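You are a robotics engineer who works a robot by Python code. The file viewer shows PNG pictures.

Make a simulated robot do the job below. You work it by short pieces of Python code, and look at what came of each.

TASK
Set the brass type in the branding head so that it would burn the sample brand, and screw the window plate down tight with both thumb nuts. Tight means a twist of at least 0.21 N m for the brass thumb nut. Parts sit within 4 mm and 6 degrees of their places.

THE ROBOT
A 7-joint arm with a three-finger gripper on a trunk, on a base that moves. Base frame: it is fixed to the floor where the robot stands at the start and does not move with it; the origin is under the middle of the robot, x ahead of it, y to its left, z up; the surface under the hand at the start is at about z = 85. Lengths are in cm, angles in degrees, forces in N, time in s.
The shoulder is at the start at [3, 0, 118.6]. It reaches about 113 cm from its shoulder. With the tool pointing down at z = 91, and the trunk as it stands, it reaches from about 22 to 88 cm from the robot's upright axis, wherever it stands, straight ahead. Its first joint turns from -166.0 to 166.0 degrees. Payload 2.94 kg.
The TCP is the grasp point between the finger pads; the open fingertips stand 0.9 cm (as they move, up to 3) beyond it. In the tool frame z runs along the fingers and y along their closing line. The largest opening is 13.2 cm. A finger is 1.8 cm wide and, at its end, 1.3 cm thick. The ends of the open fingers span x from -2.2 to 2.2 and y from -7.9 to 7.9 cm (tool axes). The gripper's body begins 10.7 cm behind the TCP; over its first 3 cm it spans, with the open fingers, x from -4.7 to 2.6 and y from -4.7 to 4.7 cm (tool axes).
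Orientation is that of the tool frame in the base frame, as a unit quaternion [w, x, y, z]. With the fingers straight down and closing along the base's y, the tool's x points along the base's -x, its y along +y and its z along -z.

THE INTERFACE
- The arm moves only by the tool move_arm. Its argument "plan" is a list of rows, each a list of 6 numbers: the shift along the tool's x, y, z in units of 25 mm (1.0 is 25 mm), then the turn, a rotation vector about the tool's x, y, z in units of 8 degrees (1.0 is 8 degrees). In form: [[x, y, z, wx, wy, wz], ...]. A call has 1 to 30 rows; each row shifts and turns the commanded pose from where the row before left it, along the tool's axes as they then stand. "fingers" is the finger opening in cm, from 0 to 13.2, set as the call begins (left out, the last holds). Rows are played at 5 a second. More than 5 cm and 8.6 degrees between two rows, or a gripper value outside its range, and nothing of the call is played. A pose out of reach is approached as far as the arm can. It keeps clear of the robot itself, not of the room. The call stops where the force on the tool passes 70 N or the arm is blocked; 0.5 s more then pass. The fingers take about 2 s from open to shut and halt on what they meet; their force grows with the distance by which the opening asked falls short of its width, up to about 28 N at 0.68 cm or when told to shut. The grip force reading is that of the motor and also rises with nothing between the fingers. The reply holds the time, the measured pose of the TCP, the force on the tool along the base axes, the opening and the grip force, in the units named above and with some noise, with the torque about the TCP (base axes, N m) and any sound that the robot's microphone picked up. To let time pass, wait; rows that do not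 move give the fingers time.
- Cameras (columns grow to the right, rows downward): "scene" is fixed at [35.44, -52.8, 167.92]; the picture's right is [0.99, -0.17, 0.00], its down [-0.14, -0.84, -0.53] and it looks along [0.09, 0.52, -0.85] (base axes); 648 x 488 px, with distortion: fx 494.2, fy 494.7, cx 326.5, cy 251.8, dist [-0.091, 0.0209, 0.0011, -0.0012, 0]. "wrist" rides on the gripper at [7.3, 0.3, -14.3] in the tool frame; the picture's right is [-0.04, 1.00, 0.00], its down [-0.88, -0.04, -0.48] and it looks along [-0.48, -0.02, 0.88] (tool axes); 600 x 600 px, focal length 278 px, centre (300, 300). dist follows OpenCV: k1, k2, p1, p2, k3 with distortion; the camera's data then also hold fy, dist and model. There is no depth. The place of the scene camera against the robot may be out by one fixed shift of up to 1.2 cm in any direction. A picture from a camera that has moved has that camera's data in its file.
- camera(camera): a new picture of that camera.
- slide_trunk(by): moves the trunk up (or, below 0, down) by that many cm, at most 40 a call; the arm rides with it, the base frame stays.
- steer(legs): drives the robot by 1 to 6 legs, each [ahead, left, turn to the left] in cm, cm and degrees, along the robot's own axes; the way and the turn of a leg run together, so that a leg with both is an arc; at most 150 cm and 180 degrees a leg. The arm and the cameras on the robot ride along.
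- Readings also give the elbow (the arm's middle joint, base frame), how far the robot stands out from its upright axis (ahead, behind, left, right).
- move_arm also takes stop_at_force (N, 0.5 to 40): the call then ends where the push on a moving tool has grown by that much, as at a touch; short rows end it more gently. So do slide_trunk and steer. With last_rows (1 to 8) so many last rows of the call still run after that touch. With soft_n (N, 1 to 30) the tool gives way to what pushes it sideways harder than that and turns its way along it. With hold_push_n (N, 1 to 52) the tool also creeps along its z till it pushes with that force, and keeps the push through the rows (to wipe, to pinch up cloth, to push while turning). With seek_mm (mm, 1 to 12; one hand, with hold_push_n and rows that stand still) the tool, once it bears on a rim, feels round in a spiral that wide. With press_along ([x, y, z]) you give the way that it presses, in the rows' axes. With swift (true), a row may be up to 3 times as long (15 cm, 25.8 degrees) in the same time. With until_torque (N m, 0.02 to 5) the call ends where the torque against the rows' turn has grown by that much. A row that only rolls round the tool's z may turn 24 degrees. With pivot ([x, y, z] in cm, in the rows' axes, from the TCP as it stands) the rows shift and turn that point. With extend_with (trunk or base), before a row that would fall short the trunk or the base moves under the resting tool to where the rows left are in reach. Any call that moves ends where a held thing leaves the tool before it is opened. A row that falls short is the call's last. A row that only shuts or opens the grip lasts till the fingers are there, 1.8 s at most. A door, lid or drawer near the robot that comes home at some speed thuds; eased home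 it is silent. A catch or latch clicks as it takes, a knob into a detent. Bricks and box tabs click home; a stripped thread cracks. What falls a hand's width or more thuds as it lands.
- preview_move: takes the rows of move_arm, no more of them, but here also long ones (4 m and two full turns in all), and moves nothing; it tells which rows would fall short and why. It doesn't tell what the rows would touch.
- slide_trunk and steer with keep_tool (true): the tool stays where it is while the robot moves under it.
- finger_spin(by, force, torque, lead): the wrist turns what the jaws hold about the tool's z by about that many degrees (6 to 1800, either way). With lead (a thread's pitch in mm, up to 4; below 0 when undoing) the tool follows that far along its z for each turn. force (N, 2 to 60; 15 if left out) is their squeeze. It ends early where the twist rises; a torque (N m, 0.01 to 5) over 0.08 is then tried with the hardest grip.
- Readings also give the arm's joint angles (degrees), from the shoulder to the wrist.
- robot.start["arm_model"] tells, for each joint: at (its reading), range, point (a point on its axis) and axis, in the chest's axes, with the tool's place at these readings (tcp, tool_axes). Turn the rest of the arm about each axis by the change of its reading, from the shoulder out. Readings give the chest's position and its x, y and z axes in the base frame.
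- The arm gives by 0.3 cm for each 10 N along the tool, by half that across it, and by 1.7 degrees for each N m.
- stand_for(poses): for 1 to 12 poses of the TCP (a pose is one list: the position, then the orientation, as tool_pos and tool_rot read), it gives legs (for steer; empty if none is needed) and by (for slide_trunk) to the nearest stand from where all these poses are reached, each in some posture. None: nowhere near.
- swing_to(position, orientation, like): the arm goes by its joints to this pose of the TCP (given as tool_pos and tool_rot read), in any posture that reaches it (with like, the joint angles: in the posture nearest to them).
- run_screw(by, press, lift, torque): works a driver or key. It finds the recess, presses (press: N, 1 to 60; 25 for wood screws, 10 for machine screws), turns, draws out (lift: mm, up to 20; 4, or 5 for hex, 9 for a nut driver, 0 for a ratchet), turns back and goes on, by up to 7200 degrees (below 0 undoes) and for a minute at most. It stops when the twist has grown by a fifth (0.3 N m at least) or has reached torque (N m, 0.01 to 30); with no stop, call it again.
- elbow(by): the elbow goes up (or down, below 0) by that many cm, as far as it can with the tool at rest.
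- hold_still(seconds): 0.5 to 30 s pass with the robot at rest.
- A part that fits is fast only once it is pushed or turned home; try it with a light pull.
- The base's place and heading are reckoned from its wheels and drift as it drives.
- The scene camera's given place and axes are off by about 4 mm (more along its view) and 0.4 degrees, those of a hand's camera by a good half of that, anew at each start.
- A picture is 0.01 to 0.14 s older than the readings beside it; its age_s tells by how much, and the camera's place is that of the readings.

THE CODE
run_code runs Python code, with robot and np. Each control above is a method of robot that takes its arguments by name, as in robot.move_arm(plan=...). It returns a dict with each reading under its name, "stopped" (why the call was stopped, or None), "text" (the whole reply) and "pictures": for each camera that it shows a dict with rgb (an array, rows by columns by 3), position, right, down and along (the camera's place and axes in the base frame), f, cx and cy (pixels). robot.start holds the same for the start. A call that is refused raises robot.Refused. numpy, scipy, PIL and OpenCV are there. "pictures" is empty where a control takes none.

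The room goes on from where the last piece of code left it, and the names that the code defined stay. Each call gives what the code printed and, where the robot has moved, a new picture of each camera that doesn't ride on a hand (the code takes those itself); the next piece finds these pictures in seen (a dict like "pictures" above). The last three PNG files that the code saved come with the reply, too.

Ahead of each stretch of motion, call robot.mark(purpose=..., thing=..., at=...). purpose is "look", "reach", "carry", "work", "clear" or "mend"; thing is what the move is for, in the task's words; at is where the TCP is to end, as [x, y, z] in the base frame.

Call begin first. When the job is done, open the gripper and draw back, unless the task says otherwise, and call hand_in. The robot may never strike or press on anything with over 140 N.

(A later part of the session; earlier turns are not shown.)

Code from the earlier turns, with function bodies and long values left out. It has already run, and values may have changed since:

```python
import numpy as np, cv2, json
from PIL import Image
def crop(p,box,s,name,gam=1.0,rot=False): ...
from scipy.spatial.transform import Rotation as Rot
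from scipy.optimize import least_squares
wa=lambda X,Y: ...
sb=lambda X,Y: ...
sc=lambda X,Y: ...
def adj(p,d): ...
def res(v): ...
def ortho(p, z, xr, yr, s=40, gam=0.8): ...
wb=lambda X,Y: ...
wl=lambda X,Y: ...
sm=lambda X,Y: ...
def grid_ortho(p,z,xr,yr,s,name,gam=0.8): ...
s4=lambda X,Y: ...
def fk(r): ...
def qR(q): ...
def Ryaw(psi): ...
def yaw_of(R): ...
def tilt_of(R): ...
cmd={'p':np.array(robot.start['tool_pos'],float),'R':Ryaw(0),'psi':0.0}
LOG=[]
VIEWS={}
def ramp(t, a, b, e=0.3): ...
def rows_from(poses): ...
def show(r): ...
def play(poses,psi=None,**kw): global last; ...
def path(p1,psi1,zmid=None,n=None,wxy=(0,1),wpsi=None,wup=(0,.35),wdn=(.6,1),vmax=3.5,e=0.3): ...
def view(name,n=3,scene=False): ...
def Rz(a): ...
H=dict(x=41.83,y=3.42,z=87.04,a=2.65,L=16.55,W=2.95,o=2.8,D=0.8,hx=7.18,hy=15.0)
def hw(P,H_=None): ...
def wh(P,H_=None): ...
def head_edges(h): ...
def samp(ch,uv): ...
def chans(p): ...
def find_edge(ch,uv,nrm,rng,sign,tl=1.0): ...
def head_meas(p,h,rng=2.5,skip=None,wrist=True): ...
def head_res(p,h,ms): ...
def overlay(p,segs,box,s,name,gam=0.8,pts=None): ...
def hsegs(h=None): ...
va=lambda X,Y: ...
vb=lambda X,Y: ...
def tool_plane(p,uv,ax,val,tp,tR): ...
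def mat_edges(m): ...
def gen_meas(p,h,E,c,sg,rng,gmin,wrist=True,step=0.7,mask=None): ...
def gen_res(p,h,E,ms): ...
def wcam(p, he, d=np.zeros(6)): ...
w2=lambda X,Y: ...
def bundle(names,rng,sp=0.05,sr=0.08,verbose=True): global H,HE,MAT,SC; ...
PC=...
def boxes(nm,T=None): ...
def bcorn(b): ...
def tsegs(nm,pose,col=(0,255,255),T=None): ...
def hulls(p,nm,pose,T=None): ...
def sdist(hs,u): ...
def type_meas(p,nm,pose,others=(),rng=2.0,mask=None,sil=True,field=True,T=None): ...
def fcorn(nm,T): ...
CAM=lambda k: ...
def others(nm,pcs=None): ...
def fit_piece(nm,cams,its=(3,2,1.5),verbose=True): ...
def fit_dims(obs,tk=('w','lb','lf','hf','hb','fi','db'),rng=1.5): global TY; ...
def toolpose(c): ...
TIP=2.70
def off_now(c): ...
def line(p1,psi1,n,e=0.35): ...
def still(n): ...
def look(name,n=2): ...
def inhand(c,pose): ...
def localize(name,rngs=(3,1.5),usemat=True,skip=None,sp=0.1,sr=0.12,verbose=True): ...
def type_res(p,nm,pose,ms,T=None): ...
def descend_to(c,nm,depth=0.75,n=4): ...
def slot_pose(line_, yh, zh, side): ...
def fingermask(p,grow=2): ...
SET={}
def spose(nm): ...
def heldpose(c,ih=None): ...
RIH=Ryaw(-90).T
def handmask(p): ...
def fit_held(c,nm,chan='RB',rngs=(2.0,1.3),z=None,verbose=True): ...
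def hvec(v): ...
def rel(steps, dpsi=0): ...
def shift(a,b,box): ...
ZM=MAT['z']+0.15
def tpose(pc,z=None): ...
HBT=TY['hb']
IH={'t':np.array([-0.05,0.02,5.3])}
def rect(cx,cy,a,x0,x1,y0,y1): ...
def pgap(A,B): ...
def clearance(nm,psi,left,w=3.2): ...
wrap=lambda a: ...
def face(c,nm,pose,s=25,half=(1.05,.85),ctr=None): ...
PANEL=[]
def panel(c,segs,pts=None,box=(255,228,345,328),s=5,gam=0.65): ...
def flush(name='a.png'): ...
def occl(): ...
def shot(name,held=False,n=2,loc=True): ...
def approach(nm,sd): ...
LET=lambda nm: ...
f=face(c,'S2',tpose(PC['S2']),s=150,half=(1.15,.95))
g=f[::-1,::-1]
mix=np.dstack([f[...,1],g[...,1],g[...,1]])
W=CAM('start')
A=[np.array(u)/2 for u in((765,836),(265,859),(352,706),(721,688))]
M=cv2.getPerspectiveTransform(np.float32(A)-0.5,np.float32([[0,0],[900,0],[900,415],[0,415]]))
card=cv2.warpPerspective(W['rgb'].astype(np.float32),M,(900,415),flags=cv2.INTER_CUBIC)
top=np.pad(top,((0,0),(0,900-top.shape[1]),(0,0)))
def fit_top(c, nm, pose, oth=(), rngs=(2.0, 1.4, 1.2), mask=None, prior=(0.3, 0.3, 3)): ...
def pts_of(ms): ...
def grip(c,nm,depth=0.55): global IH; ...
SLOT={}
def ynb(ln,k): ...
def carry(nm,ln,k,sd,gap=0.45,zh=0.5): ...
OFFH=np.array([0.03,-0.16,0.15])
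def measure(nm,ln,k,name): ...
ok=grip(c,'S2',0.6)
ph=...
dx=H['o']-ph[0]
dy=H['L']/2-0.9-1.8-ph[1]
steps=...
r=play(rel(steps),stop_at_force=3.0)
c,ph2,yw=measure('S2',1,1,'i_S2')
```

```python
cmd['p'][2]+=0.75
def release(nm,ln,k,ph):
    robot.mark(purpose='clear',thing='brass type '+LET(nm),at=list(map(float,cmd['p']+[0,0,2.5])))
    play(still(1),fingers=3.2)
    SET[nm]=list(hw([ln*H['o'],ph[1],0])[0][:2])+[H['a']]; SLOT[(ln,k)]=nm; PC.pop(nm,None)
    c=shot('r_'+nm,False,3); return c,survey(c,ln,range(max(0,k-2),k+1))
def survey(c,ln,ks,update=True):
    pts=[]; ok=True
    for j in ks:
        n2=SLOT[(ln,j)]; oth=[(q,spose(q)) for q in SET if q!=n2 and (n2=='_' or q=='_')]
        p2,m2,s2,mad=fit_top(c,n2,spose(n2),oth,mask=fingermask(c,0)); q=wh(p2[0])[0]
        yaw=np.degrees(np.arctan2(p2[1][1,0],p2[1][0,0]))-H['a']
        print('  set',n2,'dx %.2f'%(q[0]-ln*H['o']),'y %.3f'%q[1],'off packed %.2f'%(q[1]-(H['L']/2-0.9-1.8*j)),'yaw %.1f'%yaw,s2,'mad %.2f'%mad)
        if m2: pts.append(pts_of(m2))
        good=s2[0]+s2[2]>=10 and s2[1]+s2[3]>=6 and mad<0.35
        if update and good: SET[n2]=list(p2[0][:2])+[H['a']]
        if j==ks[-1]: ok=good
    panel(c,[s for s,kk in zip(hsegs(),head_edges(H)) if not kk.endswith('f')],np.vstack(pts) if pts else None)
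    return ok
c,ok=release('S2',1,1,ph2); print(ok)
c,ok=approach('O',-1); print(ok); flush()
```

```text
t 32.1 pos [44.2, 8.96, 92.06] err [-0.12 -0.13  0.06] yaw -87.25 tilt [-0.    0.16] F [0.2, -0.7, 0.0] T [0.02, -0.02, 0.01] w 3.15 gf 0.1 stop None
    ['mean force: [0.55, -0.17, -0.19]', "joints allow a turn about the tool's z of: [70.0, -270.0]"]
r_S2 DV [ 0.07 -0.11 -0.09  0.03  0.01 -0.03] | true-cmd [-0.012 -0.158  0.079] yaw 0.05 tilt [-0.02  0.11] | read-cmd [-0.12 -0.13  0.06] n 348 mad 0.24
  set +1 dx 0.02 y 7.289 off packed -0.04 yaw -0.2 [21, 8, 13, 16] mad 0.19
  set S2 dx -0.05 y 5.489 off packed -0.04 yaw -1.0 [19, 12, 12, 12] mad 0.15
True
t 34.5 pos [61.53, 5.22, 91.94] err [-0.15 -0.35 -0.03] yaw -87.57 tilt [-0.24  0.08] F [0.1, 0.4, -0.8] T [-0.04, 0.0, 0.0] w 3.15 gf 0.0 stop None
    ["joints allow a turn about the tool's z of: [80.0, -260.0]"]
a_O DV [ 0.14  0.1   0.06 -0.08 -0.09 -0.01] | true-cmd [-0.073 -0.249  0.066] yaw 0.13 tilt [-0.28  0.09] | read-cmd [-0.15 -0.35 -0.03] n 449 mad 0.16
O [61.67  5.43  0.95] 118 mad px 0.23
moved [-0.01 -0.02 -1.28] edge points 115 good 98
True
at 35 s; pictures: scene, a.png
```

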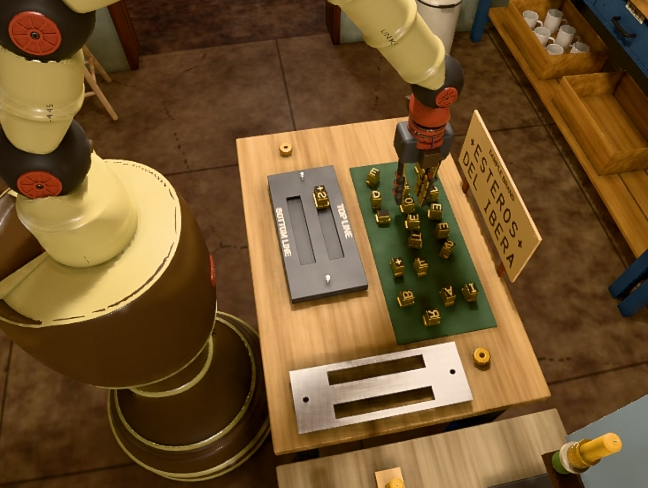

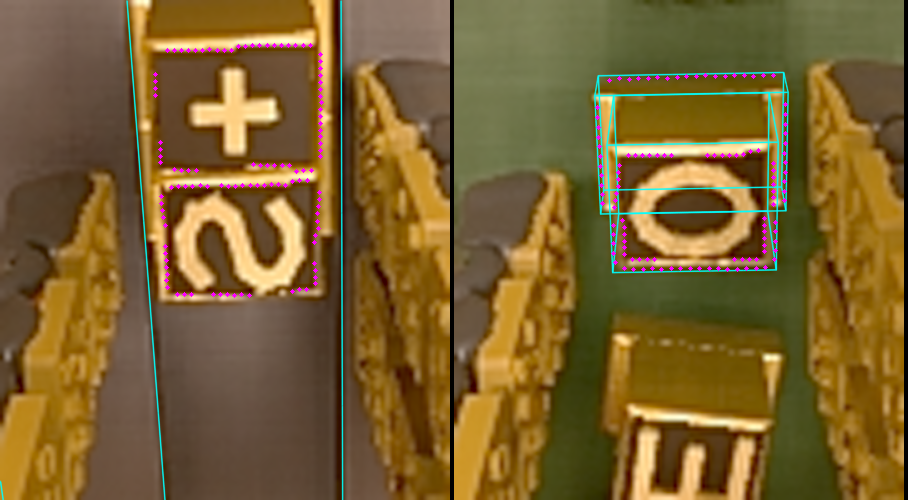

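```python
def insert(nm,ln,k,ph,ytarget=None,zend=None,push=0.0,n_slide=1):
    yt=(H['L']/2-0.9-1.8*k-0.02+push) if ytarget is None else ytarget
    ze=(-H['D']+IH['depth']+0.03) if zend is None else zend
    dx=ln*H['o']-ph[0]; dy=yt-ph[1]; dz=ze-ph[2]
    steps=[[dx*.7,dy*.08,dz*.18],[dx,dy*.25,dz*.48],[dx,dy*.5,dz*.78],[dx,dy*.82,dz*.94],[dx,dy,dz]]
    print('insert by',np.round([dx,dy,dz],3))
    r=play(rel(steps),stop_at_force=6.0)
    c,ph2,yw=measure(nm,ln,k,'i_'+nm)
    ok=r['stopped'] is None and abs(ph2[2]-ze)<0.13 and abs(ph2[1]-yt)<0.2 and abs(ph2[0]-ln*H['o'])<0.12
    return c,ph2,ok
def hover_ok(nm,ln,k,ph):
    gap=ynb(ln,k)-1.8-ph[1]
    return abs(ph[0]-ln*H['o'])<0.3 and 0.1<gap<0.8 and 0.25<ph[2]<0.8
def do_piece(c,nm,ln,k,sd):
    global ph,ph2
    if not grip(c,nm,0.5): print('GRIP?'); return False
    c,ph,yw=carry(nm,ln,k,sd)
    if not hover_ok(nm,ln,k,ph) or MEAS_BAD: print('HOVER?'); return False
    c,ph2,ok=insert(nm,ln,k,ph)
    PANEL.pop(-2)
    if not ok: print('INSERT?'); return False
    c,ok=release(nm,ln,k,ph2); PANEL.pop(-2)
    if not ok: print('SEAT?')
    return ok
_measure=measure
def measure(nm,ln,k,name):
    global MEAS_BAD
    c,p,y=_measure(nm,ln,k,name)
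    pose,ms,sides,mad=fit_top(c,nm,heldpose(c),prior=(.1,.1,1))
    MEAS_BAD=np.linalg.norm(pose[0]-heldpose(c)[0])>0.06 or mad>0.33 or sum(sides)<25 or not(2.08<last['gripper_width']<2.3)
    return c,p,y
ok=do_piece(c,'O',1,2,-1)
if ok: c,ok=approach('R1',-1)
print(ok); flush()
```

```text
shift [ 0.08  0.1  -1.29] turn -1.41
t 35.7 pos [61.7, 5.48, 90.56] err [-0.06 -0.19 -0.13] yaw -89.19 tilt [-0.08 -0.08] F [-0.2, 0.6, 0.2] T [0.01, 0.01, 0.0] w 3.15 gf 0.1 stop None
    ["joints allow a turn about the tool's z of: [70.0, -260.0]"]
t 37.1 pos [61.69, 5.5, 90.59] err [-0.07 -0.17 -0.1 ] yaw -89.19 tilt [-0.16 -0.16] F [0.3, 0.8, 1.4] T [-0.03, 0.0, -0.02] w 2.18 gf 10.9 stop None
    ['mean force: [-0.16, 0.22, 0.22]', "joints allow a turn about the tool's z of: [70.0, -260.0]"]
g_O DV [-0.03  0.03  0.03  0.01 -0.03  0.05] | true-cmd [ 0.057 -0.151  0.06 ] yaw -0.11 tilt [-0.16 -0.25] | read-cmd [-0.07 -0.17 -0.1 ] n 399 mad 0.17
in hand [-0.05  -0.241  5.361] yaw -0.19 sides [14, 10, 7, 0] mad 0.18
GRIP?
False
at 37 s; pictures: scene, a.png
```

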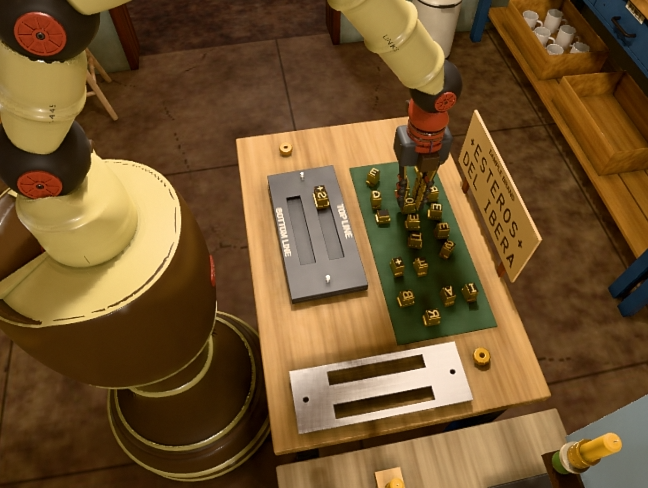

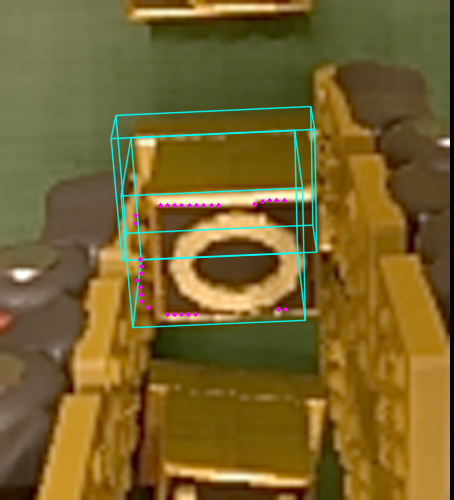

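```python
def fit_top(c,nm,pose,oth=(),rngs=(1.6,1.3,1.1),mask=None,prior=(.3,.3,3)):
    # 3-dof fit on the edges of the dark field; prior is in the piece's axes (long, wide, turn)
    t,R=pose; x=np.zeros(3); mk=lambda x:(t+R@[x[0],x[1],0],Rz(x[2])@R)
    for rng in rngs:
        ms=type_meas(c,nm,mk(x),oth,rng,mask,sil=False)
        s=least_squares(lambda x:np.r_[type_res(c,nm,mk(x),ms)/0.3,x/prior],x,loss='soft_l1'); x=s.x
    sides=[sum(len(e[1]) for e in ms if e[0][2]==i) for i in range(4)]
    return mk(x),ms,sides,float(np.median(abs(s.fun))*0.3)
def grip_check(c,nm):
    global IH
    t,R=inhand(c,tpose(PC[nm])); t[1]=0.035
    pose,ms,sides,mad=fit_top(c,nm,heldpose(c,{'t':t}),prior=(.05,.3,1))
    t,R=inhand(c,pose)
    yaw=Rot.from_matrix(R@RIH.T).as_euler('zyx',degrees=True)[0]; yaw=(yaw+90)%180-90
    print('in hand',np.round(t,3),'yaw %.2f'%yaw,'sides',sides,'mad %.2f'%mad)
    IH={'t':np.array([t[0],0.5*(t[1]+0.035),t[2]]),'R':RIH,'depth':TIP-(t[2]-boxes(nm)[1][3]),'nm':nm}
    panel(c,tsegs(nm,pose),pts_of(ms))
    return 2.08<last['gripper_width']<2.3 and abs(t[0])<0.25 and abs(t[1]-0.035)<0.08 and abs(yaw)<2.5 and sum(sides)>=25 and mad<0.3
def grip(c,nm,depth=0.5):
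    play(descend_to(c,nm,depth)); play(still(1),fingers=1.9)
    return grip_check(shot('g_'+nm,True),nm)
def do_piece(c,nm,ln,k,sd,gripped=False):
    global ph,ph2
    if not gripped and not grip(c,nm,0.5): print('GRIP?'); return False
    c,ph,yw=carry(nm,ln,k,sd)
    if not hover_ok(nm,ln,k,ph) or MEAS_BAD: print('HOVER?'); return False
    c,ph2,ok=insert(nm,ln,k,ph)
    if not ok: print('INSERT?'); return False
    PANEL.pop(-1)
    c,ok=release(nm,ln,k,ph2)
    if not ok: print('SEAT?')
    return ok
_show=show
def show(r):
    if r['stopped'] or np.abs(r['contact_force']).max()>3.5 or any(w in r['text'] for w in('sound','thud','click','heard')): _show(r)
    else: print('t %.1f'%r['time_s'],'F',r['contact_force'],'w',r['gripper_width'],'gf',r['gripper_force'])
ok=grip_check(CAM('g_O'),'O')
if ok: ok=do_piece(c,'O',1,2,-1,True)
if ok: c,ok=approach('R1',-1)
print(ok); flush()
```

```text
in hand [-0.064  0.032  5.361] yaw -0.18 sides [16, 13, 9, 9] mad 0.14
t 40.1 F [0.5, 0.0, -0.8] w 2.18 gf 10.8
h_O DV [ 0.11  0.01 -0.05  0.06  0.02  0.13] | true-cmd [-0.004 -0.192  0.045] yaw 0.13 tilt [ 0.01 -0.1 ] | read-cmd [-0.11 -0.27 -0.04] n 359 mad 0.16
held at [2.752 3.198 0.396] yaw 0.60 | refit [-0.006 -0.002] letter shift (array([0.13, 0.02], dtype=float32), 0.974) [15, 13, 8, 6] mad 0.14 depth 0.50
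neighbour S2 [2.76  5.498] was [2.747 5.489] [18, 10, 0, 14] mad 0.27
insert by [ 0.037  0.509 -0.897]
t 41.4 F [-0.4, 1.0, -0.3] w 2.18 gf 10.5
i_O DV [ 0.04  0.06 -0.01  0.05  0.    0.08] | true-cmd [-0.002 -0.243  0.104] yaw 0.12 tilt [-0.05 -0.13] | read-cmd [-0.11 -0.35 -0.05] n 351 mad 0.20
held at [ 2.787  3.653 -0.443] yaw 0.21 | refit [-0.001 -0.002] letter shift (array([0.16, 0.06], dtype=float32), 0.973) [16, 12, 8, 8] mad 0.15 depth 0.50
neighbour S2 [2.734 5.49 ] was [2.747 5.489] [20, 9, 14, 12] mad 0.22
t 42.2 F [0.6, 0.8, -1.1] w 3.15 gf 0.1
r_O DV [ 0.07 -0.03 -0.02 -0.03 -0.04 -0.01] | true-cmd [ 0.085 -0.238  0.162] yaw 0.14 tilt [-0.07 -0.16] | read-cmd [ 0.03 -0.21  0.12] n 380 mad 0.18
  set +1 dx -0.08 y 7.298 off packed -0.03 yaw -0.3 [22, 6, 14, 17] mad 0.16
  set S2 dx -0.02 y 5.498 off packed -0.03 yaw -1.8 [21, 9, 10, 15] mad 0.16
  set O dx -0.06 y 3.700 off packed -0.03 yaw -0.1 [20, 11, 8, 12] mad 0.19
t 45.1 F [0.1, 0.1, 0.0] w 3.15 gf 0.2
a_R1 DV [-0.02  0.1  -0.    0.03 -0.04 -0.04] | true-cmd [ 0.084 -0.14   0.042] yaw -0.13 tilt [-0.13  0.02] | read-cmd [ 0.03 -0.29 -0.02] n 303 mad 0.23
R1 [67.41  7.59  2.13] 108 mad px 0.18
moved [ 0.01 -0.03 -0.41] edge points 105 good 105
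True
at 45 s; pictures: scene, a.png
```

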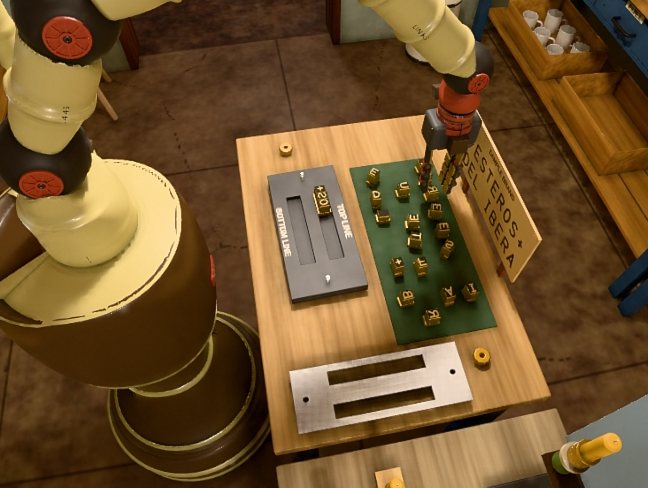

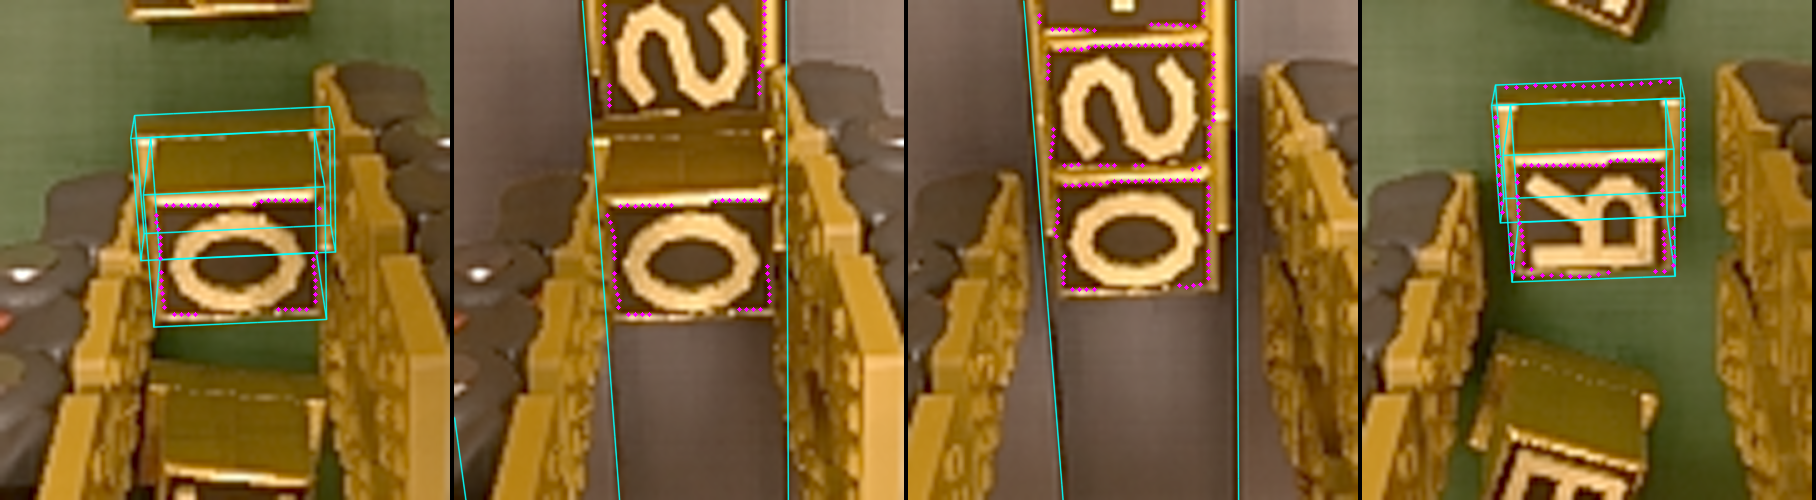

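```python
OFF=np.array([0.02,-0.16,0.10]); OFFH=np.array([0.02,-0.19,0.10])
ok=do_piece(c,'R1',1,3,-1)
if ok: c,ok=approach('E2',1)
print(ok); flush()
```

```text
shift [-0.06 -0.01 -1.26] turn -0.27
t 46.2 F [0.0, -0.4, -0.8] w 3.15 gf 0.0
t 47.7 F [-0.1, 0.0, 0.3] w 2.2 gf 11.0
g_R1 DV [ 0.07  0.07  0.16 -0.1   0.06  0.06] | true-cmd [ 0.068 -0.087  0.047] yaw 0.15 tilt [-0.18 -0.18] | read-cmd [ 0.06 -0.24 -0.14] n 242 mad 0.25
in hand [-0.069  0.029  5.371] yaw -0.35 sides [19, 13, 2, 8] mad 0.13
t 51.4 F [-0.1, 0.0, -0.9] w 2.2 gf 10.5
h_R1 DV [-0.02  0.14 -0.04 -0.03 -0.09  0.05] | true-cmd [-0.078 -0.197  0.092] yaw -0.39 tilt [-0.17 -0.08] | read-cmd [-0.14 -0.22  0.14] n 368 mad 0.16
held at [2.677 1.44  0.492] yaw -0.09 | refit [ 0.    -0.001] letter shift (array([0.16, 0.05], dtype=float32), 0.976) [19, 13, 2, 8] mad 0.17 depth 0.49
neighbour O [2.71  3.709] was [2.734 3.7  ] [18, 14, 0, 11] mad 0.31
insert by [ 0.116  0.468 -1.003]
t 52.6 F [0.5, -2.9, -0.7] w 2.2 gf 10.4
i_R1 DV [ 0.03 -0.01 -0.03 -0.01 -0.01  0.08] | true-cmd [-0.056 -0.279  0.097] yaw -0.33 tilt [-0.25 -0.18] | read-cmd [-0.17 -0.43  0.04] n 365 mad 0.17
held at [ 2.8    1.815 -0.505] yaw 0.04 | refit [-0.003 -0.001] letter shift (array([0.13, 0.04], dtype=float32), 0.976) [20, 12, 2, 8] mad 0.17 depth 0.49
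neighbour O [2.713 3.707] was [2.734 3.7  ] [20, 15, 10, 13] mad 0.23
t 53.4 pos [44.72, 5.3, 92.1] err [ 0.05 -0.34  0.02] yaw -86.92 tilt [-0.07 -0.41] F [1.2, -4.9, -0.6] T [-0.08, -0.04, 0.06] w 3.16 gf 0.1 stop None
    ['mean force: [0.65, -2.98, 0.7]', "joints allow a turn about the tool's z of: [70.0, -260.0]"]
r_R1 DV [-0.03 -0.04 -0.01 -0.04  0.02  0.09] | true-cmd [ 0.116 -0.239  0.042] yaw 0.21 tilt [-0.2  -0.36] | read-cmd [ 0.05 -0.34  0.02] n 382 mad 0.17
  set S2 dx 0.03 y 5.515 off packed -0.01 yaw -0.5 [21, 2, 12, 17] mad 0.11
  set O dx -0.06 y 3.690 off packed -0.04 yaw -2.4 [21, 14, 6, 13] mad 0.13
  set R1 dx 0.05 y 1.853 off packed -0.08 yaw 0.6 [19, 11, 2, 6] mad 0.11
t 56.6 F [0.2, -0.2, -0.2] w 3.16 gf 0.0
a_E2 DV [0.09 0.03 0.06 0.05 0.07 0.05] | true-cmd [-0.028 -0.095  0.087] yaw 0.12 tilt [-0.05  0.16] | read-cmd [-0.15 -0.29 -0.02] n 223 mad 0.26
E2 [ 66.94  -1.71 176.38] 87 mad px 0.15
moved [ 0.01  0.01 -0.94] edge points 84 good 77
True
at 57 s; pictures: scene, a.png
```

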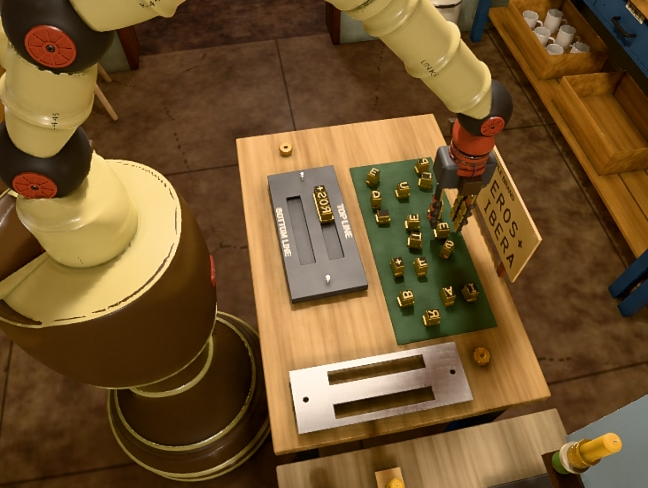

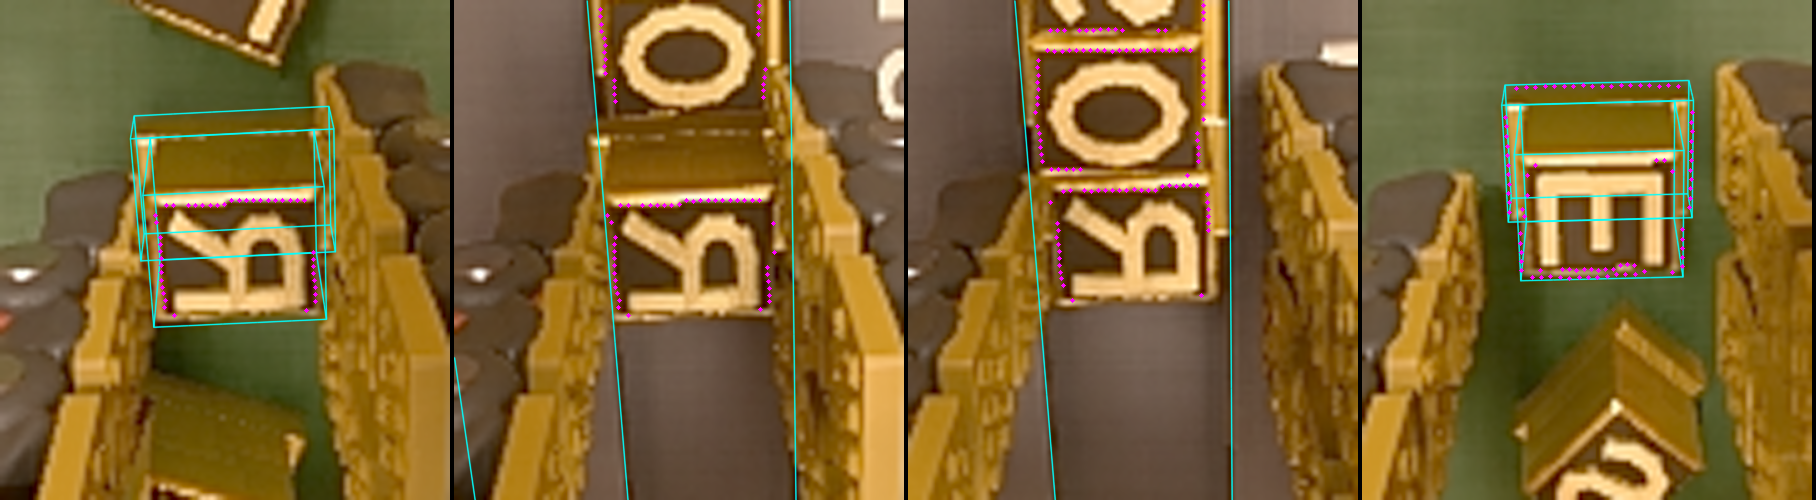

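```python
def descend_to(c,nm,depth=0.5,n=4,bx=0.0):
    tp,tR=toolpose(c); t,R=tpose(PC[nm]); top=t[2]+boxes(nm)[1][3]
    goal=np.array([t[0],t[1],top-depth])-tR[:,2]*TIP-tR[:,0]*bx-tR[:,1]*0.02
    dpsi=(PC[nm][2]-90-yaw_of(tR)+90)%180-90
    print('shift',np.round(goal-tp,2),'turn %.2f'%dpsi)
    return line(cmd['p']+goal-tp,cmd['psi']+dpsi,n)
def grip(c,nm,depth=0.5,bx=0.0):
    play(descend_to(c,nm,depth,bx=bx)); play(still(1),fingers=1.9)
    return grip_check(shot('g_'+nm,True),nm)
def insert(nm,ln,k,ph,ytarget=None,zend=None,push=0.0):
    yt=(H['L']/2-0.9-1.8*k-0.03+push) if ytarget is None else ytarget
    ze=(-H['D']+IH['depth']+0.11) if zend is None else zend
    dx=ln*H['o']-ph[0]; dy=yt-ph[1]; dz=ze-ph[2]
    steps=[[dx*.7,dy*.08,dz*.18],[dx,dy*.25,dz*.48],[dx,dy*.5,dz*.78],[dx,dy*.82,dz*.94],[dx,dy,dz]]
    print('insert by',np.round([dx,dy,dz],3))
    r=play(rel(steps),stop_at_force=6.0)
    c,ph2,yw=measure(nm,ln,k,'i_'+nm)
    ok=r['stopped'] is None and abs(ph2[2]-ze)<0.15 and abs(ph2[1]-yt)<0.2 and abs(ph2[0]-ln*H['o'])<0.12 and not MEAS_BAD
    return c,ph2,ok
ok=grip(c,'E2',0.5,bx=-0.02)
if ok: c,ph,yw=carry('E2',1,4,1); print(hover_ok('E2',1,4,ph),MEAS_BAD)
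flush(); crop(c,(100,100,500,450),2,'b.png',0.7)
```

```text
shift [ 0.04 -0.04 -1.39] turn -1.06
t 57.7 F [-0.2, 0.1, 0.6] w 3.16 gf 0.1
t 59.0 F [-0.8, -0.5, 0.1] w 2.21 gf 10.8
g_E2 DV [ 0.07  0.17 -0.05  0.09  0.07  0.04] | true-cmd [ 0.109 -0.078  0.033] yaw -0.30 tilt [-0.31 -0.04] | read-cmd [-0.1  -0.14 -0.16] n 174 mad 0.29
in hand [-0.052  0.027  5.313] yaw 0.17 sides [5, 8, 12, 13] mad 0.10
Traceback (most recent call last):
  File "code33", line 21, in <module>
    if ok: c,ph,yw=carry('E2',1,4,1); print(hover_ok('E2',1,4,ph),MEAS_BAD)
                   ~~~~~^^^^^^^^^^^^
  File "code27", line 31, in carry
    r=play(path(P-OFFH,psi,zmid=zm,wxy=(.14,.82) if big else (.2,.78),wpsi=(.12,.88) if big else None,wup=(0,.25 if big else .33),wdn=(.72,1) if big else (.66,1),vmax=3.4),psi=psi)
           ~~~~^^^^^^^^^^^^^^^^^^^^^^^^^^^^^^^^^^^^^^^^^^^^^^^^^^^^^^^^^^^^^^^^^^^^^^^^^^^^^^^^^^^^^^^^^^^^^^^^^^^^^^^^^^^^^^^^^^^^^^^^^^^^^^^^^^^^^^^^^^^^^^^^^^^^^^^^^^^^
  File "code8", line 36, in path
    if not n: raise ValueError('too long')
              ^^^^^^^^^^^^^^^^^^^^^^^^^^^^
ValueError: too long
at 59 s; pictures: scene
```

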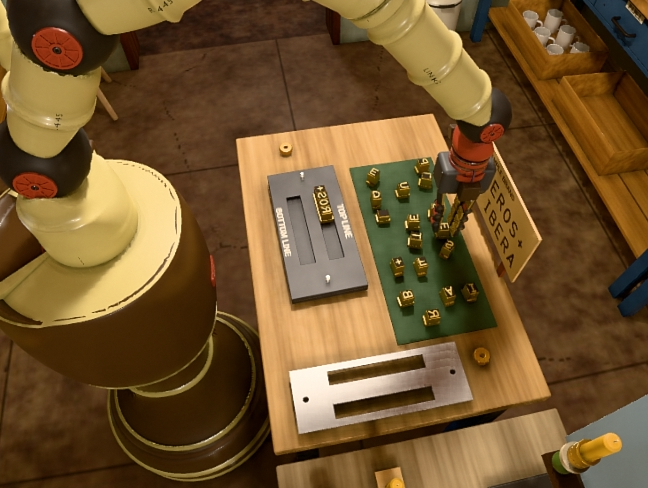

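```python
def path(p1,psi1,zmid=None,n=None,wxy=(0,1),wpsi=None,wup=(0,.35),wdn=(.6,1),vmax=3.5,e=0.3):
    p0=cmd['p']; psi0=cmd['psi']; p1=np.array(p1,float); wpsi=wpsi or wxy
    for amax in (8.5,12.5):
        for N in ([n] if n else range(3,31)):
            t=np.arange(0,N+1)/N
            P=p0+np.outer(ramp(t,*wxy,e),p1-p0)
            if zmid is not None: P[:,2]=p0[2]+ramp(t,*wup,0.45)*(zmid-p0[2])+ramp(t,*wdn,0.45)*(p1[2]-zmid)
            else: P[:,2]=p0[2]+ramp(t,0,1,e)*(p1[2]-p0[2])
            ps=psi0+ramp(t,*wpsi,min(e,0.17) if abs(psi1-psi0)>70 else e)*(psi1-psi0)
            if np.linalg.norm(np.diff(P,axis=0),axis=1).max()<=vmax and np.abs(np.diff(ps)).max()<=amax:
                return [(P[i],Ryaw(ps[i])) for i in range(1,N+1)]
    raise ValueError('too long')
def play(poses,psi=None,**kw):
    global last
    rows=rows_from(poses)
    if max(np.linalg.norm(r[3:]) for r in rows)*8>8.55: kw['swift']=True
    r=robot.move_arm(plan=rows,**kw); last=r
    cmd['p'],cmd['R']=poses[-1][0].copy(),poses[-1][1].copy()
    cmd['psi']=yaw_of(cmd['R']) if psi is None else psi
    LOG.append({k:v for k,v in r.items() if k!='pictures'}); show(r); return r
def carry(nm,ln,k,sd,gap=0.45,zh=0.5):
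    yh=ynb(ln,k)-1.8-gap; P,psi=slot_pose(ln,yh,zh,sd)
    robot.mark(purpose='carry',thing='brass type '+LET(nm),at=list(map(float,slot_pose(ln,yh+gap,-0.5,sd)[0])))
    big=abs(psi-cmd['psi'])>100
    zm=90.4+IH['t'][2]
    r=play(path(P-OFFH,psi,zmid=zm,wxy=(.16,.74) if big else (.2,.76),wpsi=(.12,.76) if big else None,wup=(0,.25 if big else .33),wdn=(.74,1) if big else (.67,1),vmax=3.4),psi=psi)
    return measure(nm,ln,k,'h_'+nm)
c,ph,yw=carry('E2',1,4,1); print(hover_ok('E2',1,4,ph),MEAS_BAD); _show(last)
flush(); crop(c,(100,100,500,450),2,'b.png',0.7)
```

```text
t 65.0 F [-0.2, 0.4, -0.4] w 2.21 gf 11.5
h_E2 DV [ 0.14 -0.03 -0.07 -0.03  0.11  0.09] | true-cmd [ 0.178 -0.104  0.179] yaw -0.30 tilt [-0.2  -0.05] | read-cmd [ 0.05 -0.21  0.08] n 352 mad 0.18
held at [ 2.874 -0.319  0.58 ] yaw -0.21 | refit [-0.062  0.   ] letter shift (array([-0.09, -0.29], dtype=float32), 0.879) [20, 1, 14, 11] mad 0.24 depth 0.55
neighbour R1 [2.873 1.94 ] was [2.838 1.853] [10, 7, 0, 9] mad 0.20
True True
t 65.0 pos [44.79, 2.99, 93.1] err [ 0.05 -0.21  0.08] yaw 92.59 tilt [-0.24 -0.09] F [-0.2, 0.4, -0.4] T [0.0, -0.02, 0.01] w 2.21 gf 11.5 stop None
    ["joints allow a turn about the tool's z of: [260.0, -80.0]"]
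at 65 s; pictures: scene, a.png, b.png
```

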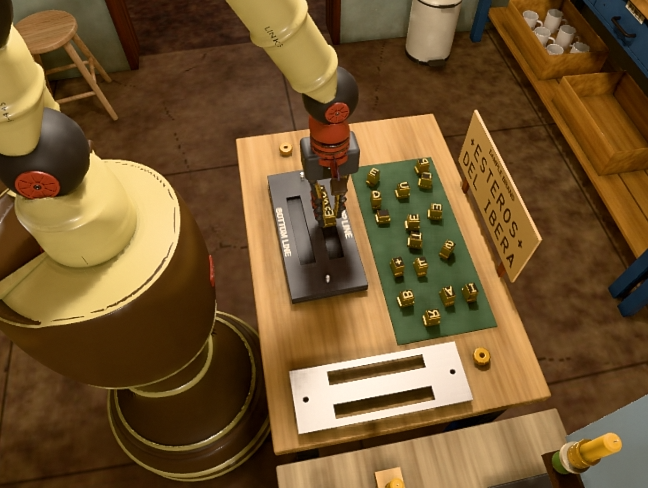

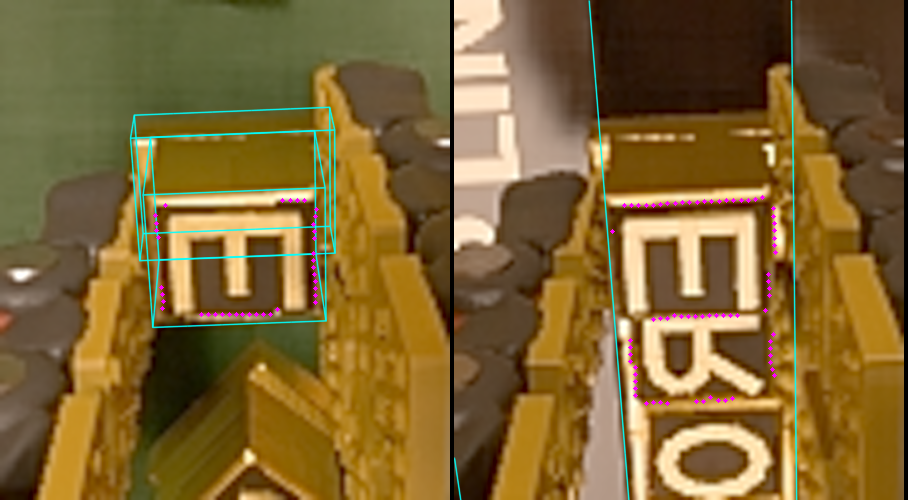

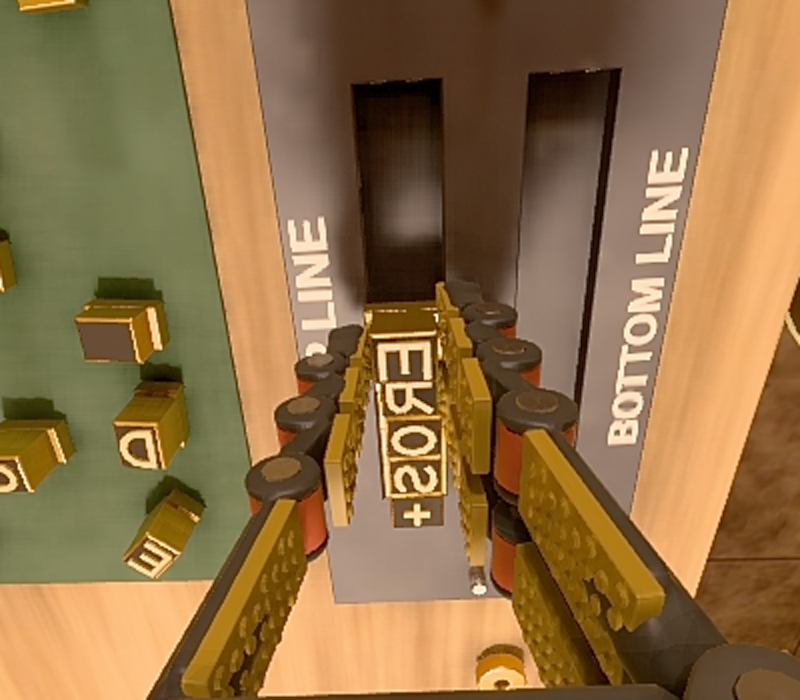

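```python
def lshift(a,b):
    f=lambda im:np.clip(im.mean(2),0,170)
    x0,y0,x1,y1=(288,270,316,292); A=f(a[y0:y1,x0:x1]).astype(np.float32); B=f(b[y0-8:y1+8,x0-8:x1+8]).astype(np.float32)
    m=cv2.matchTemplate(B,A,cv2.TM_CCOEFF_NORMED); iy,ix=np.unravel_index(m.argmax(),m.shape)
    try:
        cc,M=cv2.findTransformECC(A,B,np.array([[1,0,ix],[0,1,iy]],np.float32),cv2.MOTION_TRANSLATION,(3,100,1e-5),None,1); return M[:,2]-8,cc
    except cv2.error: return np.array([ix-8.,iy-8.]),0
def measure(nm,ln,k,name,fresh=True):
    global MEAS_BAD
    c=shot(name,True,3) if fresh else CAM(name)
    hp=heldpose(c); pose,ms,sides,mad=fit_top(c,nm,hp,prior=(.03,.1,1)); slip=pose[0]-hp[0]
    sh,cc=lshift(VIEWS['g_'+nm]['rgb'],c['rgb']) if nm!='_' else (np.zeros(2),1)
    ph=wh(hp[0]+0.3*slip)[0]
    print('held at',np.round(ph,3),'| refit',np.round(slip[:2],3),'letter shift',np.round(sh,2),'%.2f'%cc,sides,'mad %.2f'%mad)
    pts=[pts_of(ms)]
    if k>0:
        nb=SLOT[(ln,k-1)]; p2,m2,s2,mad2=fit_top(c,nb,spose(nb),[(nm,pose)],mask=fingermask(c,0))
        print('neighbour',nb,np.round(wh(p2[0])[0][:2],3),'was',np.round(wh(spose(nb)[0])[0][:2],3),s2,'mad %.2f'%mad2); pts.append(pts_of(m2))
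    pts=[p for p in pts if p is not None]
    panel(c,[s for s,kk in zip(hsegs(),head_edges(H)) if not kk.endswith('f')],np.vstack(pts) if pts else None)
    MEAS_BAD=np.abs(sh).max()>0.7 or cc<0.7 or np.linalg.norm(slip)>0.09 or not(2.08<last['gripper_width']<2.3)
    return c,ph,0
def finish(nm,ln,k,sd,ph,**kw):
    global ph2
    c,ph2,ok=insert(nm,ln,k,ph,push=0.06 if sd>0 else 0.0,**kw)
    if not ok: print('INSERT?'); return False
    PANEL.pop(-1)
    c,ok=release(nm,ln,k,ph2)
    if not ok: print('SEAT?')
    return ok
def do_piece(c,nm,ln,k,sd,gripped=False):
    global ph
    if not gripped and not grip(c,nm,0.5,bx=0.06 if sd<0 else -0.04): print('GRIP?'); return False
    c,ph,yw=carry(nm,ln,k,sd)
    if not hover_ok(nm,ln,k,ph) or MEAS_BAD: print('HOVER?'); return False
    return finish(nm,ln,k,sd,ph)
c,ph,_=measure('E2',1,4,'h_E2',False); PANEL.clear()
ok=not MEAS_BAD and finish('E2',1,4,1,ph)
if ok: c,ok=approach('T',1)
print(ok); flush()
```

```text
held at [ 2.915 -0.321  0.579] | refit [-0.069 -0.   ] letter shift [0.05 0.18] 0.93 [20, 0, 14, 10] mad 0.20
neighbour R1 [2.871 1.945] was [2.838 1.853] [11, 7, 0, 9] mad 0.18
insert by [-0.123  0.48  -0.952]
t 66.3 F [0.4, -0.3, -1.5] w 2.21 gf 11.1
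i_E2 DV [ 0.25 -0.01  0.02 -0.09 -0.   -0.08] | true-cmd [ 0.143 -0.151  0.052] yaw -0.42 tilt [-0.18 -0.12] | read-cmd [ 0.04 -0.19 -0.03] n 250 mad 0.24
held at [ 2.757  0.105 -0.5  ] | refit [-0.068 -0.007] letter shift [0.04 0.31] 0.96 [20, 0, 13, 10] mad 0.10
neighbour R1 [2.854 1.98 ] was [2.838 1.853] [10, 10, 0, 5] mad 0.12
t 67.1 F [-0.1, 0.1, 1.1] w 3.14 gf 0.0
r_E2 DV [ 0.16  0.02 -0.05 -0.05  0.16 -0.04] | true-cmd [ 0.096 -0.14   0.077] yaw 0.18 tilt [-0.18 -0.14] | read-cmd [-0.01 -0.18 -0.  ] n 332 mad 0.17
  set O dx -0.08 y 3.711 off packed -0.02 yaw 0.4 [7, 12, 18, 3] mad 0.10
  set R1 dx 0.07 y 1.898 off packed -0.03 yaw 1.2 [8, 7, 19, 8] mad 0.22
  set E2 dx -0.04 y 0.053 off packed -0.08 yaw 0.4 [4, 14, 16, 1] mad 0.06
t 69.7 F [-0.6, 0.4, -0.7] w 3.14 gf 0.0
a_T DV [ 0.16  0.12 -0.06 -0.01  0.17  0.05] | true-cmd [ 0.241 -0.186 -0.041] yaw -0.03 tilt [-0.1  -0.08] | read-cmd [ 0.24 -0.37 -0.12] n 289 mad 0.22
T [ 61.06  -2.96 -19.14] 116 mad px 0.30
moved [-0.01  0.07 -0.53] edge points 113 good 87
True
at 70 s; pictures: scene, a.png
```

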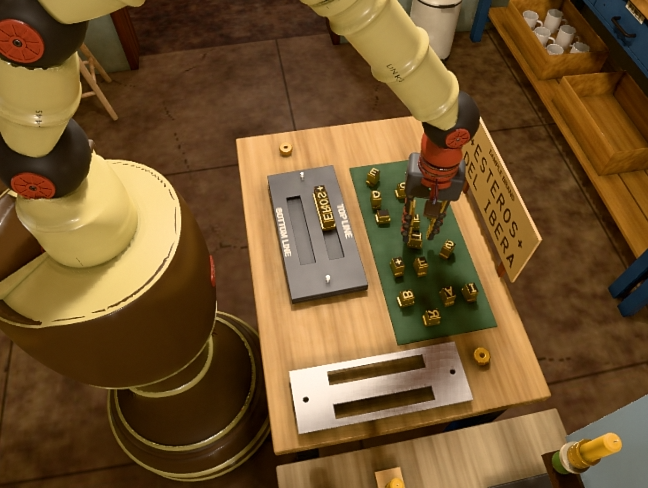

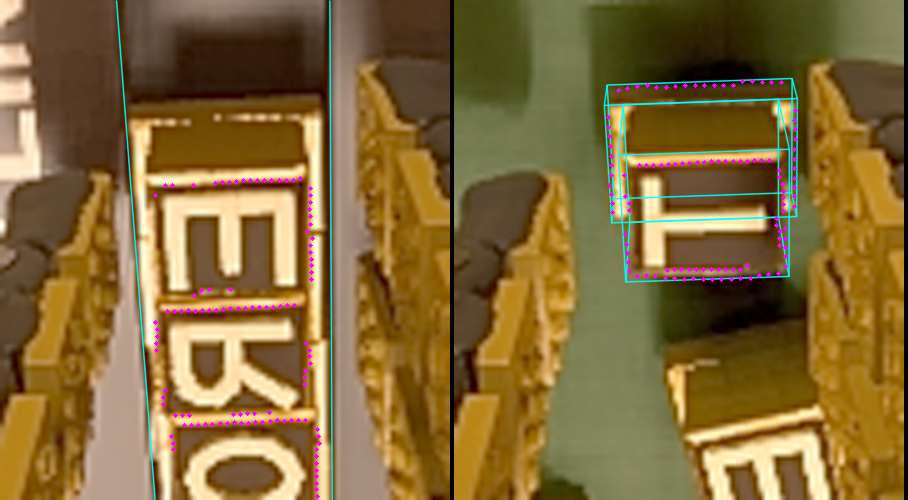

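```python
def offs(psi): return np.array([0.09,-0.16,0.06])+np.array([0.08,0,0])*np.sin(np.radians(psi))
def approach(nm,sd):
    x,y,th=PC[nm]; psi=wrap(th+sd*90); top=ZM+boxes(nm)[1][3]
    robot.mark(purpose='reach',thing='brass type '+LET(nm),at=[float(x),float(y),float(top-0.5+TIP)])
    P=np.array([x,y,ZM+HBT+0.9+TIP])-offs(psi)
    big=abs(psi-cmd['psi'])>100
    play(path(P,psi,zmid=max(94.8,cmd['p'][2]+2.5),wxy=(.12,.85) if big else (.17,.88),wup=(0,.25 if big else .35),wdn=(.65,1),vmax=3.6),psi=psi)
    return check_piece(nm,'a_'+nm)
def check_piece(nm,name):
    c=shot(name); old=np.array(PC[nm]); ms=fit_piece(nm,[c],its=(3.5,2,1.5)); d=np.array(PC[nm])-old
    n=sum(len(e[1]) for e in ms[0]); r=type_res(c,nm,tpose(PC[nm]),ms[0]); good=int((abs(r)<0.5).sum())
    print('moved',np.round(d,2),'edge points',n,'good',good)
    panel(c,tsegs(nm,tpose(PC[nm])),pts_of(ms[0]))
    ok=np.hypot(*d[:2])<0.3 and abs(d[2])<4 and good>=45
    if not ok: PC[nm]=list(old)
    return c,ok
def carry(nm,ln,k,sd,gap=0.45,zh=0.5):
    yh=ynb(ln,k)-1.8-gap; P,psi=slot_pose(ln,yh,zh,sd)
    robot.mark(purpose='carry',thing='brass type '+LET(nm),at=list(map(float,slot_pose(ln,yh+gap,-0.5,sd)[0])))
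    big=abs(psi-cmd['psi'])>100
    zm=90.4+IH['t'][2]
    r=play(path(P-offs(psi)-[0,0,0.04],psi,zmid=zm,wxy=(.16,.74) if big else (.2,.76),wpsi=(.12,.76) if big else None,wup=(0,.25 if big else .33),wdn=(.74,1) if big else (.67,1),vmax=3.4),psi=psi)
    return measure(nm,ln,k,'h_'+nm)
ok=do_piece(c,'T',1,5,1)
if ok: c,ok=approach('S1',-1)
print(ok); flush()
```

```text
shift [-0.22  0.05 -1.26] turn -0.51
t 70.9 F [-0.6, 0.0, -0.8] w 3.14 gf 0.0
t 72.0 F [0.6, 0.1, -1.1] w 2.2 gf 10.9
g_T DV [ 0.04  0.14 -0.1  -0.07 -0.02  0.02] | true-cmd [ 0.153 -0.123  0.051] yaw 0.01 tilt [-0.13 -0.1 ] | read-cmd [-0.01 -0.3   0.01] n 275 mad 0.19
in hand [0.018 0.028 5.457] yaw -0.55 sides [20, 8, 13, 14] mad 0.10
t 74.9 F [-0.2, -0.1, -1.5] w 2.2 gf 10.8
h_T DV [ 0.16  0.12  0.01 -0.07  0.12  0.05] | true-cmd [ 0.05  -0.038  0.025] yaw -0.35 tilt [-0.17 -0.17] | read-cmd [-0.14 -0.15 -0.08] n 359 mad 0.17
held at [ 2.651 -2.079  0.425] | refit [-0.035  0.014] letter shift [ 0.   -0.26] 0.77 [20, 2, 15, 14] mad 0.32
neighbour E2 [2.783 0.041] was [2.757 0.053] [9, 3, 0, 0] mad 0.09
insert by [ 0.141  0.438 -0.942]
t 76.3 F [-0.9, -1.5, -0.3] w 2.2 gf 11.2
i_T DV [ 0.12  0.12 -0.06 -0.03  0.14  0.02] | true-cmd [ 0.09  -0.044  0.069] yaw -0.34 tilt [-0.24 -0.22] | read-cmd [-0.16 -0.21  0.01] n 361 mad 0.16
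held at [ 2.836 -1.659 -0.473] | refit [0.004 0.001] letter shift [ 0.02 -0.3 ] 0.90 [20, 2, 15, 10] mad 0.13
neighbour E2 [ 2.835 -0.025] was [2.757 0.053] [1, 1, 0, 4] mad 0.08
t 77.0 F [0.4, -0.7, 0.4] w 3.16 gf 0.0
r_T DV [ 0.08  0.16  0.04  0.01 -0.04 -0.03] | true-cmd [ 0.134 -0.001  0.083] yaw -0.34 tilt [-0.22 -0.26] | read-cmd [-0.12 -0.17  0.04] n 353 mad 0.16
  set R1 dx -0.03 y 1.949 off packed 0.02 yaw -0.2 [8, 9, 17, 1] mad 0.19
  set E2 dx -0.05 y 0.155 off packed 0.03 yaw 0.3 [13, 13, 19, 1] mad 0.28
  set T dx 0.02 y -1.659 off packed 0.01 yaw -0.2 [9, 1, 20, 14] mad 0.16
t 82.5 F [0.1, 0.7, -0.3] w 3.16 gf 0.1
a_S1 DV [ 0.02  0.15 -0.1   0.04 -0.05 -0.06] | true-cmd [ 0.062 -0.098  0.074] yaw 0.03 tilt [-0.22 -0.09] | read-cmd [-0.02 -0.31 -0.08] n 120 mad 0.15
S1 [66.76 -6.06 43.15] 117 mad px 0.13
moved [ 0.04  0.02 -0.8 ] edge points 114 good 103
True
at 83 s; pictures: scene, a.png
```

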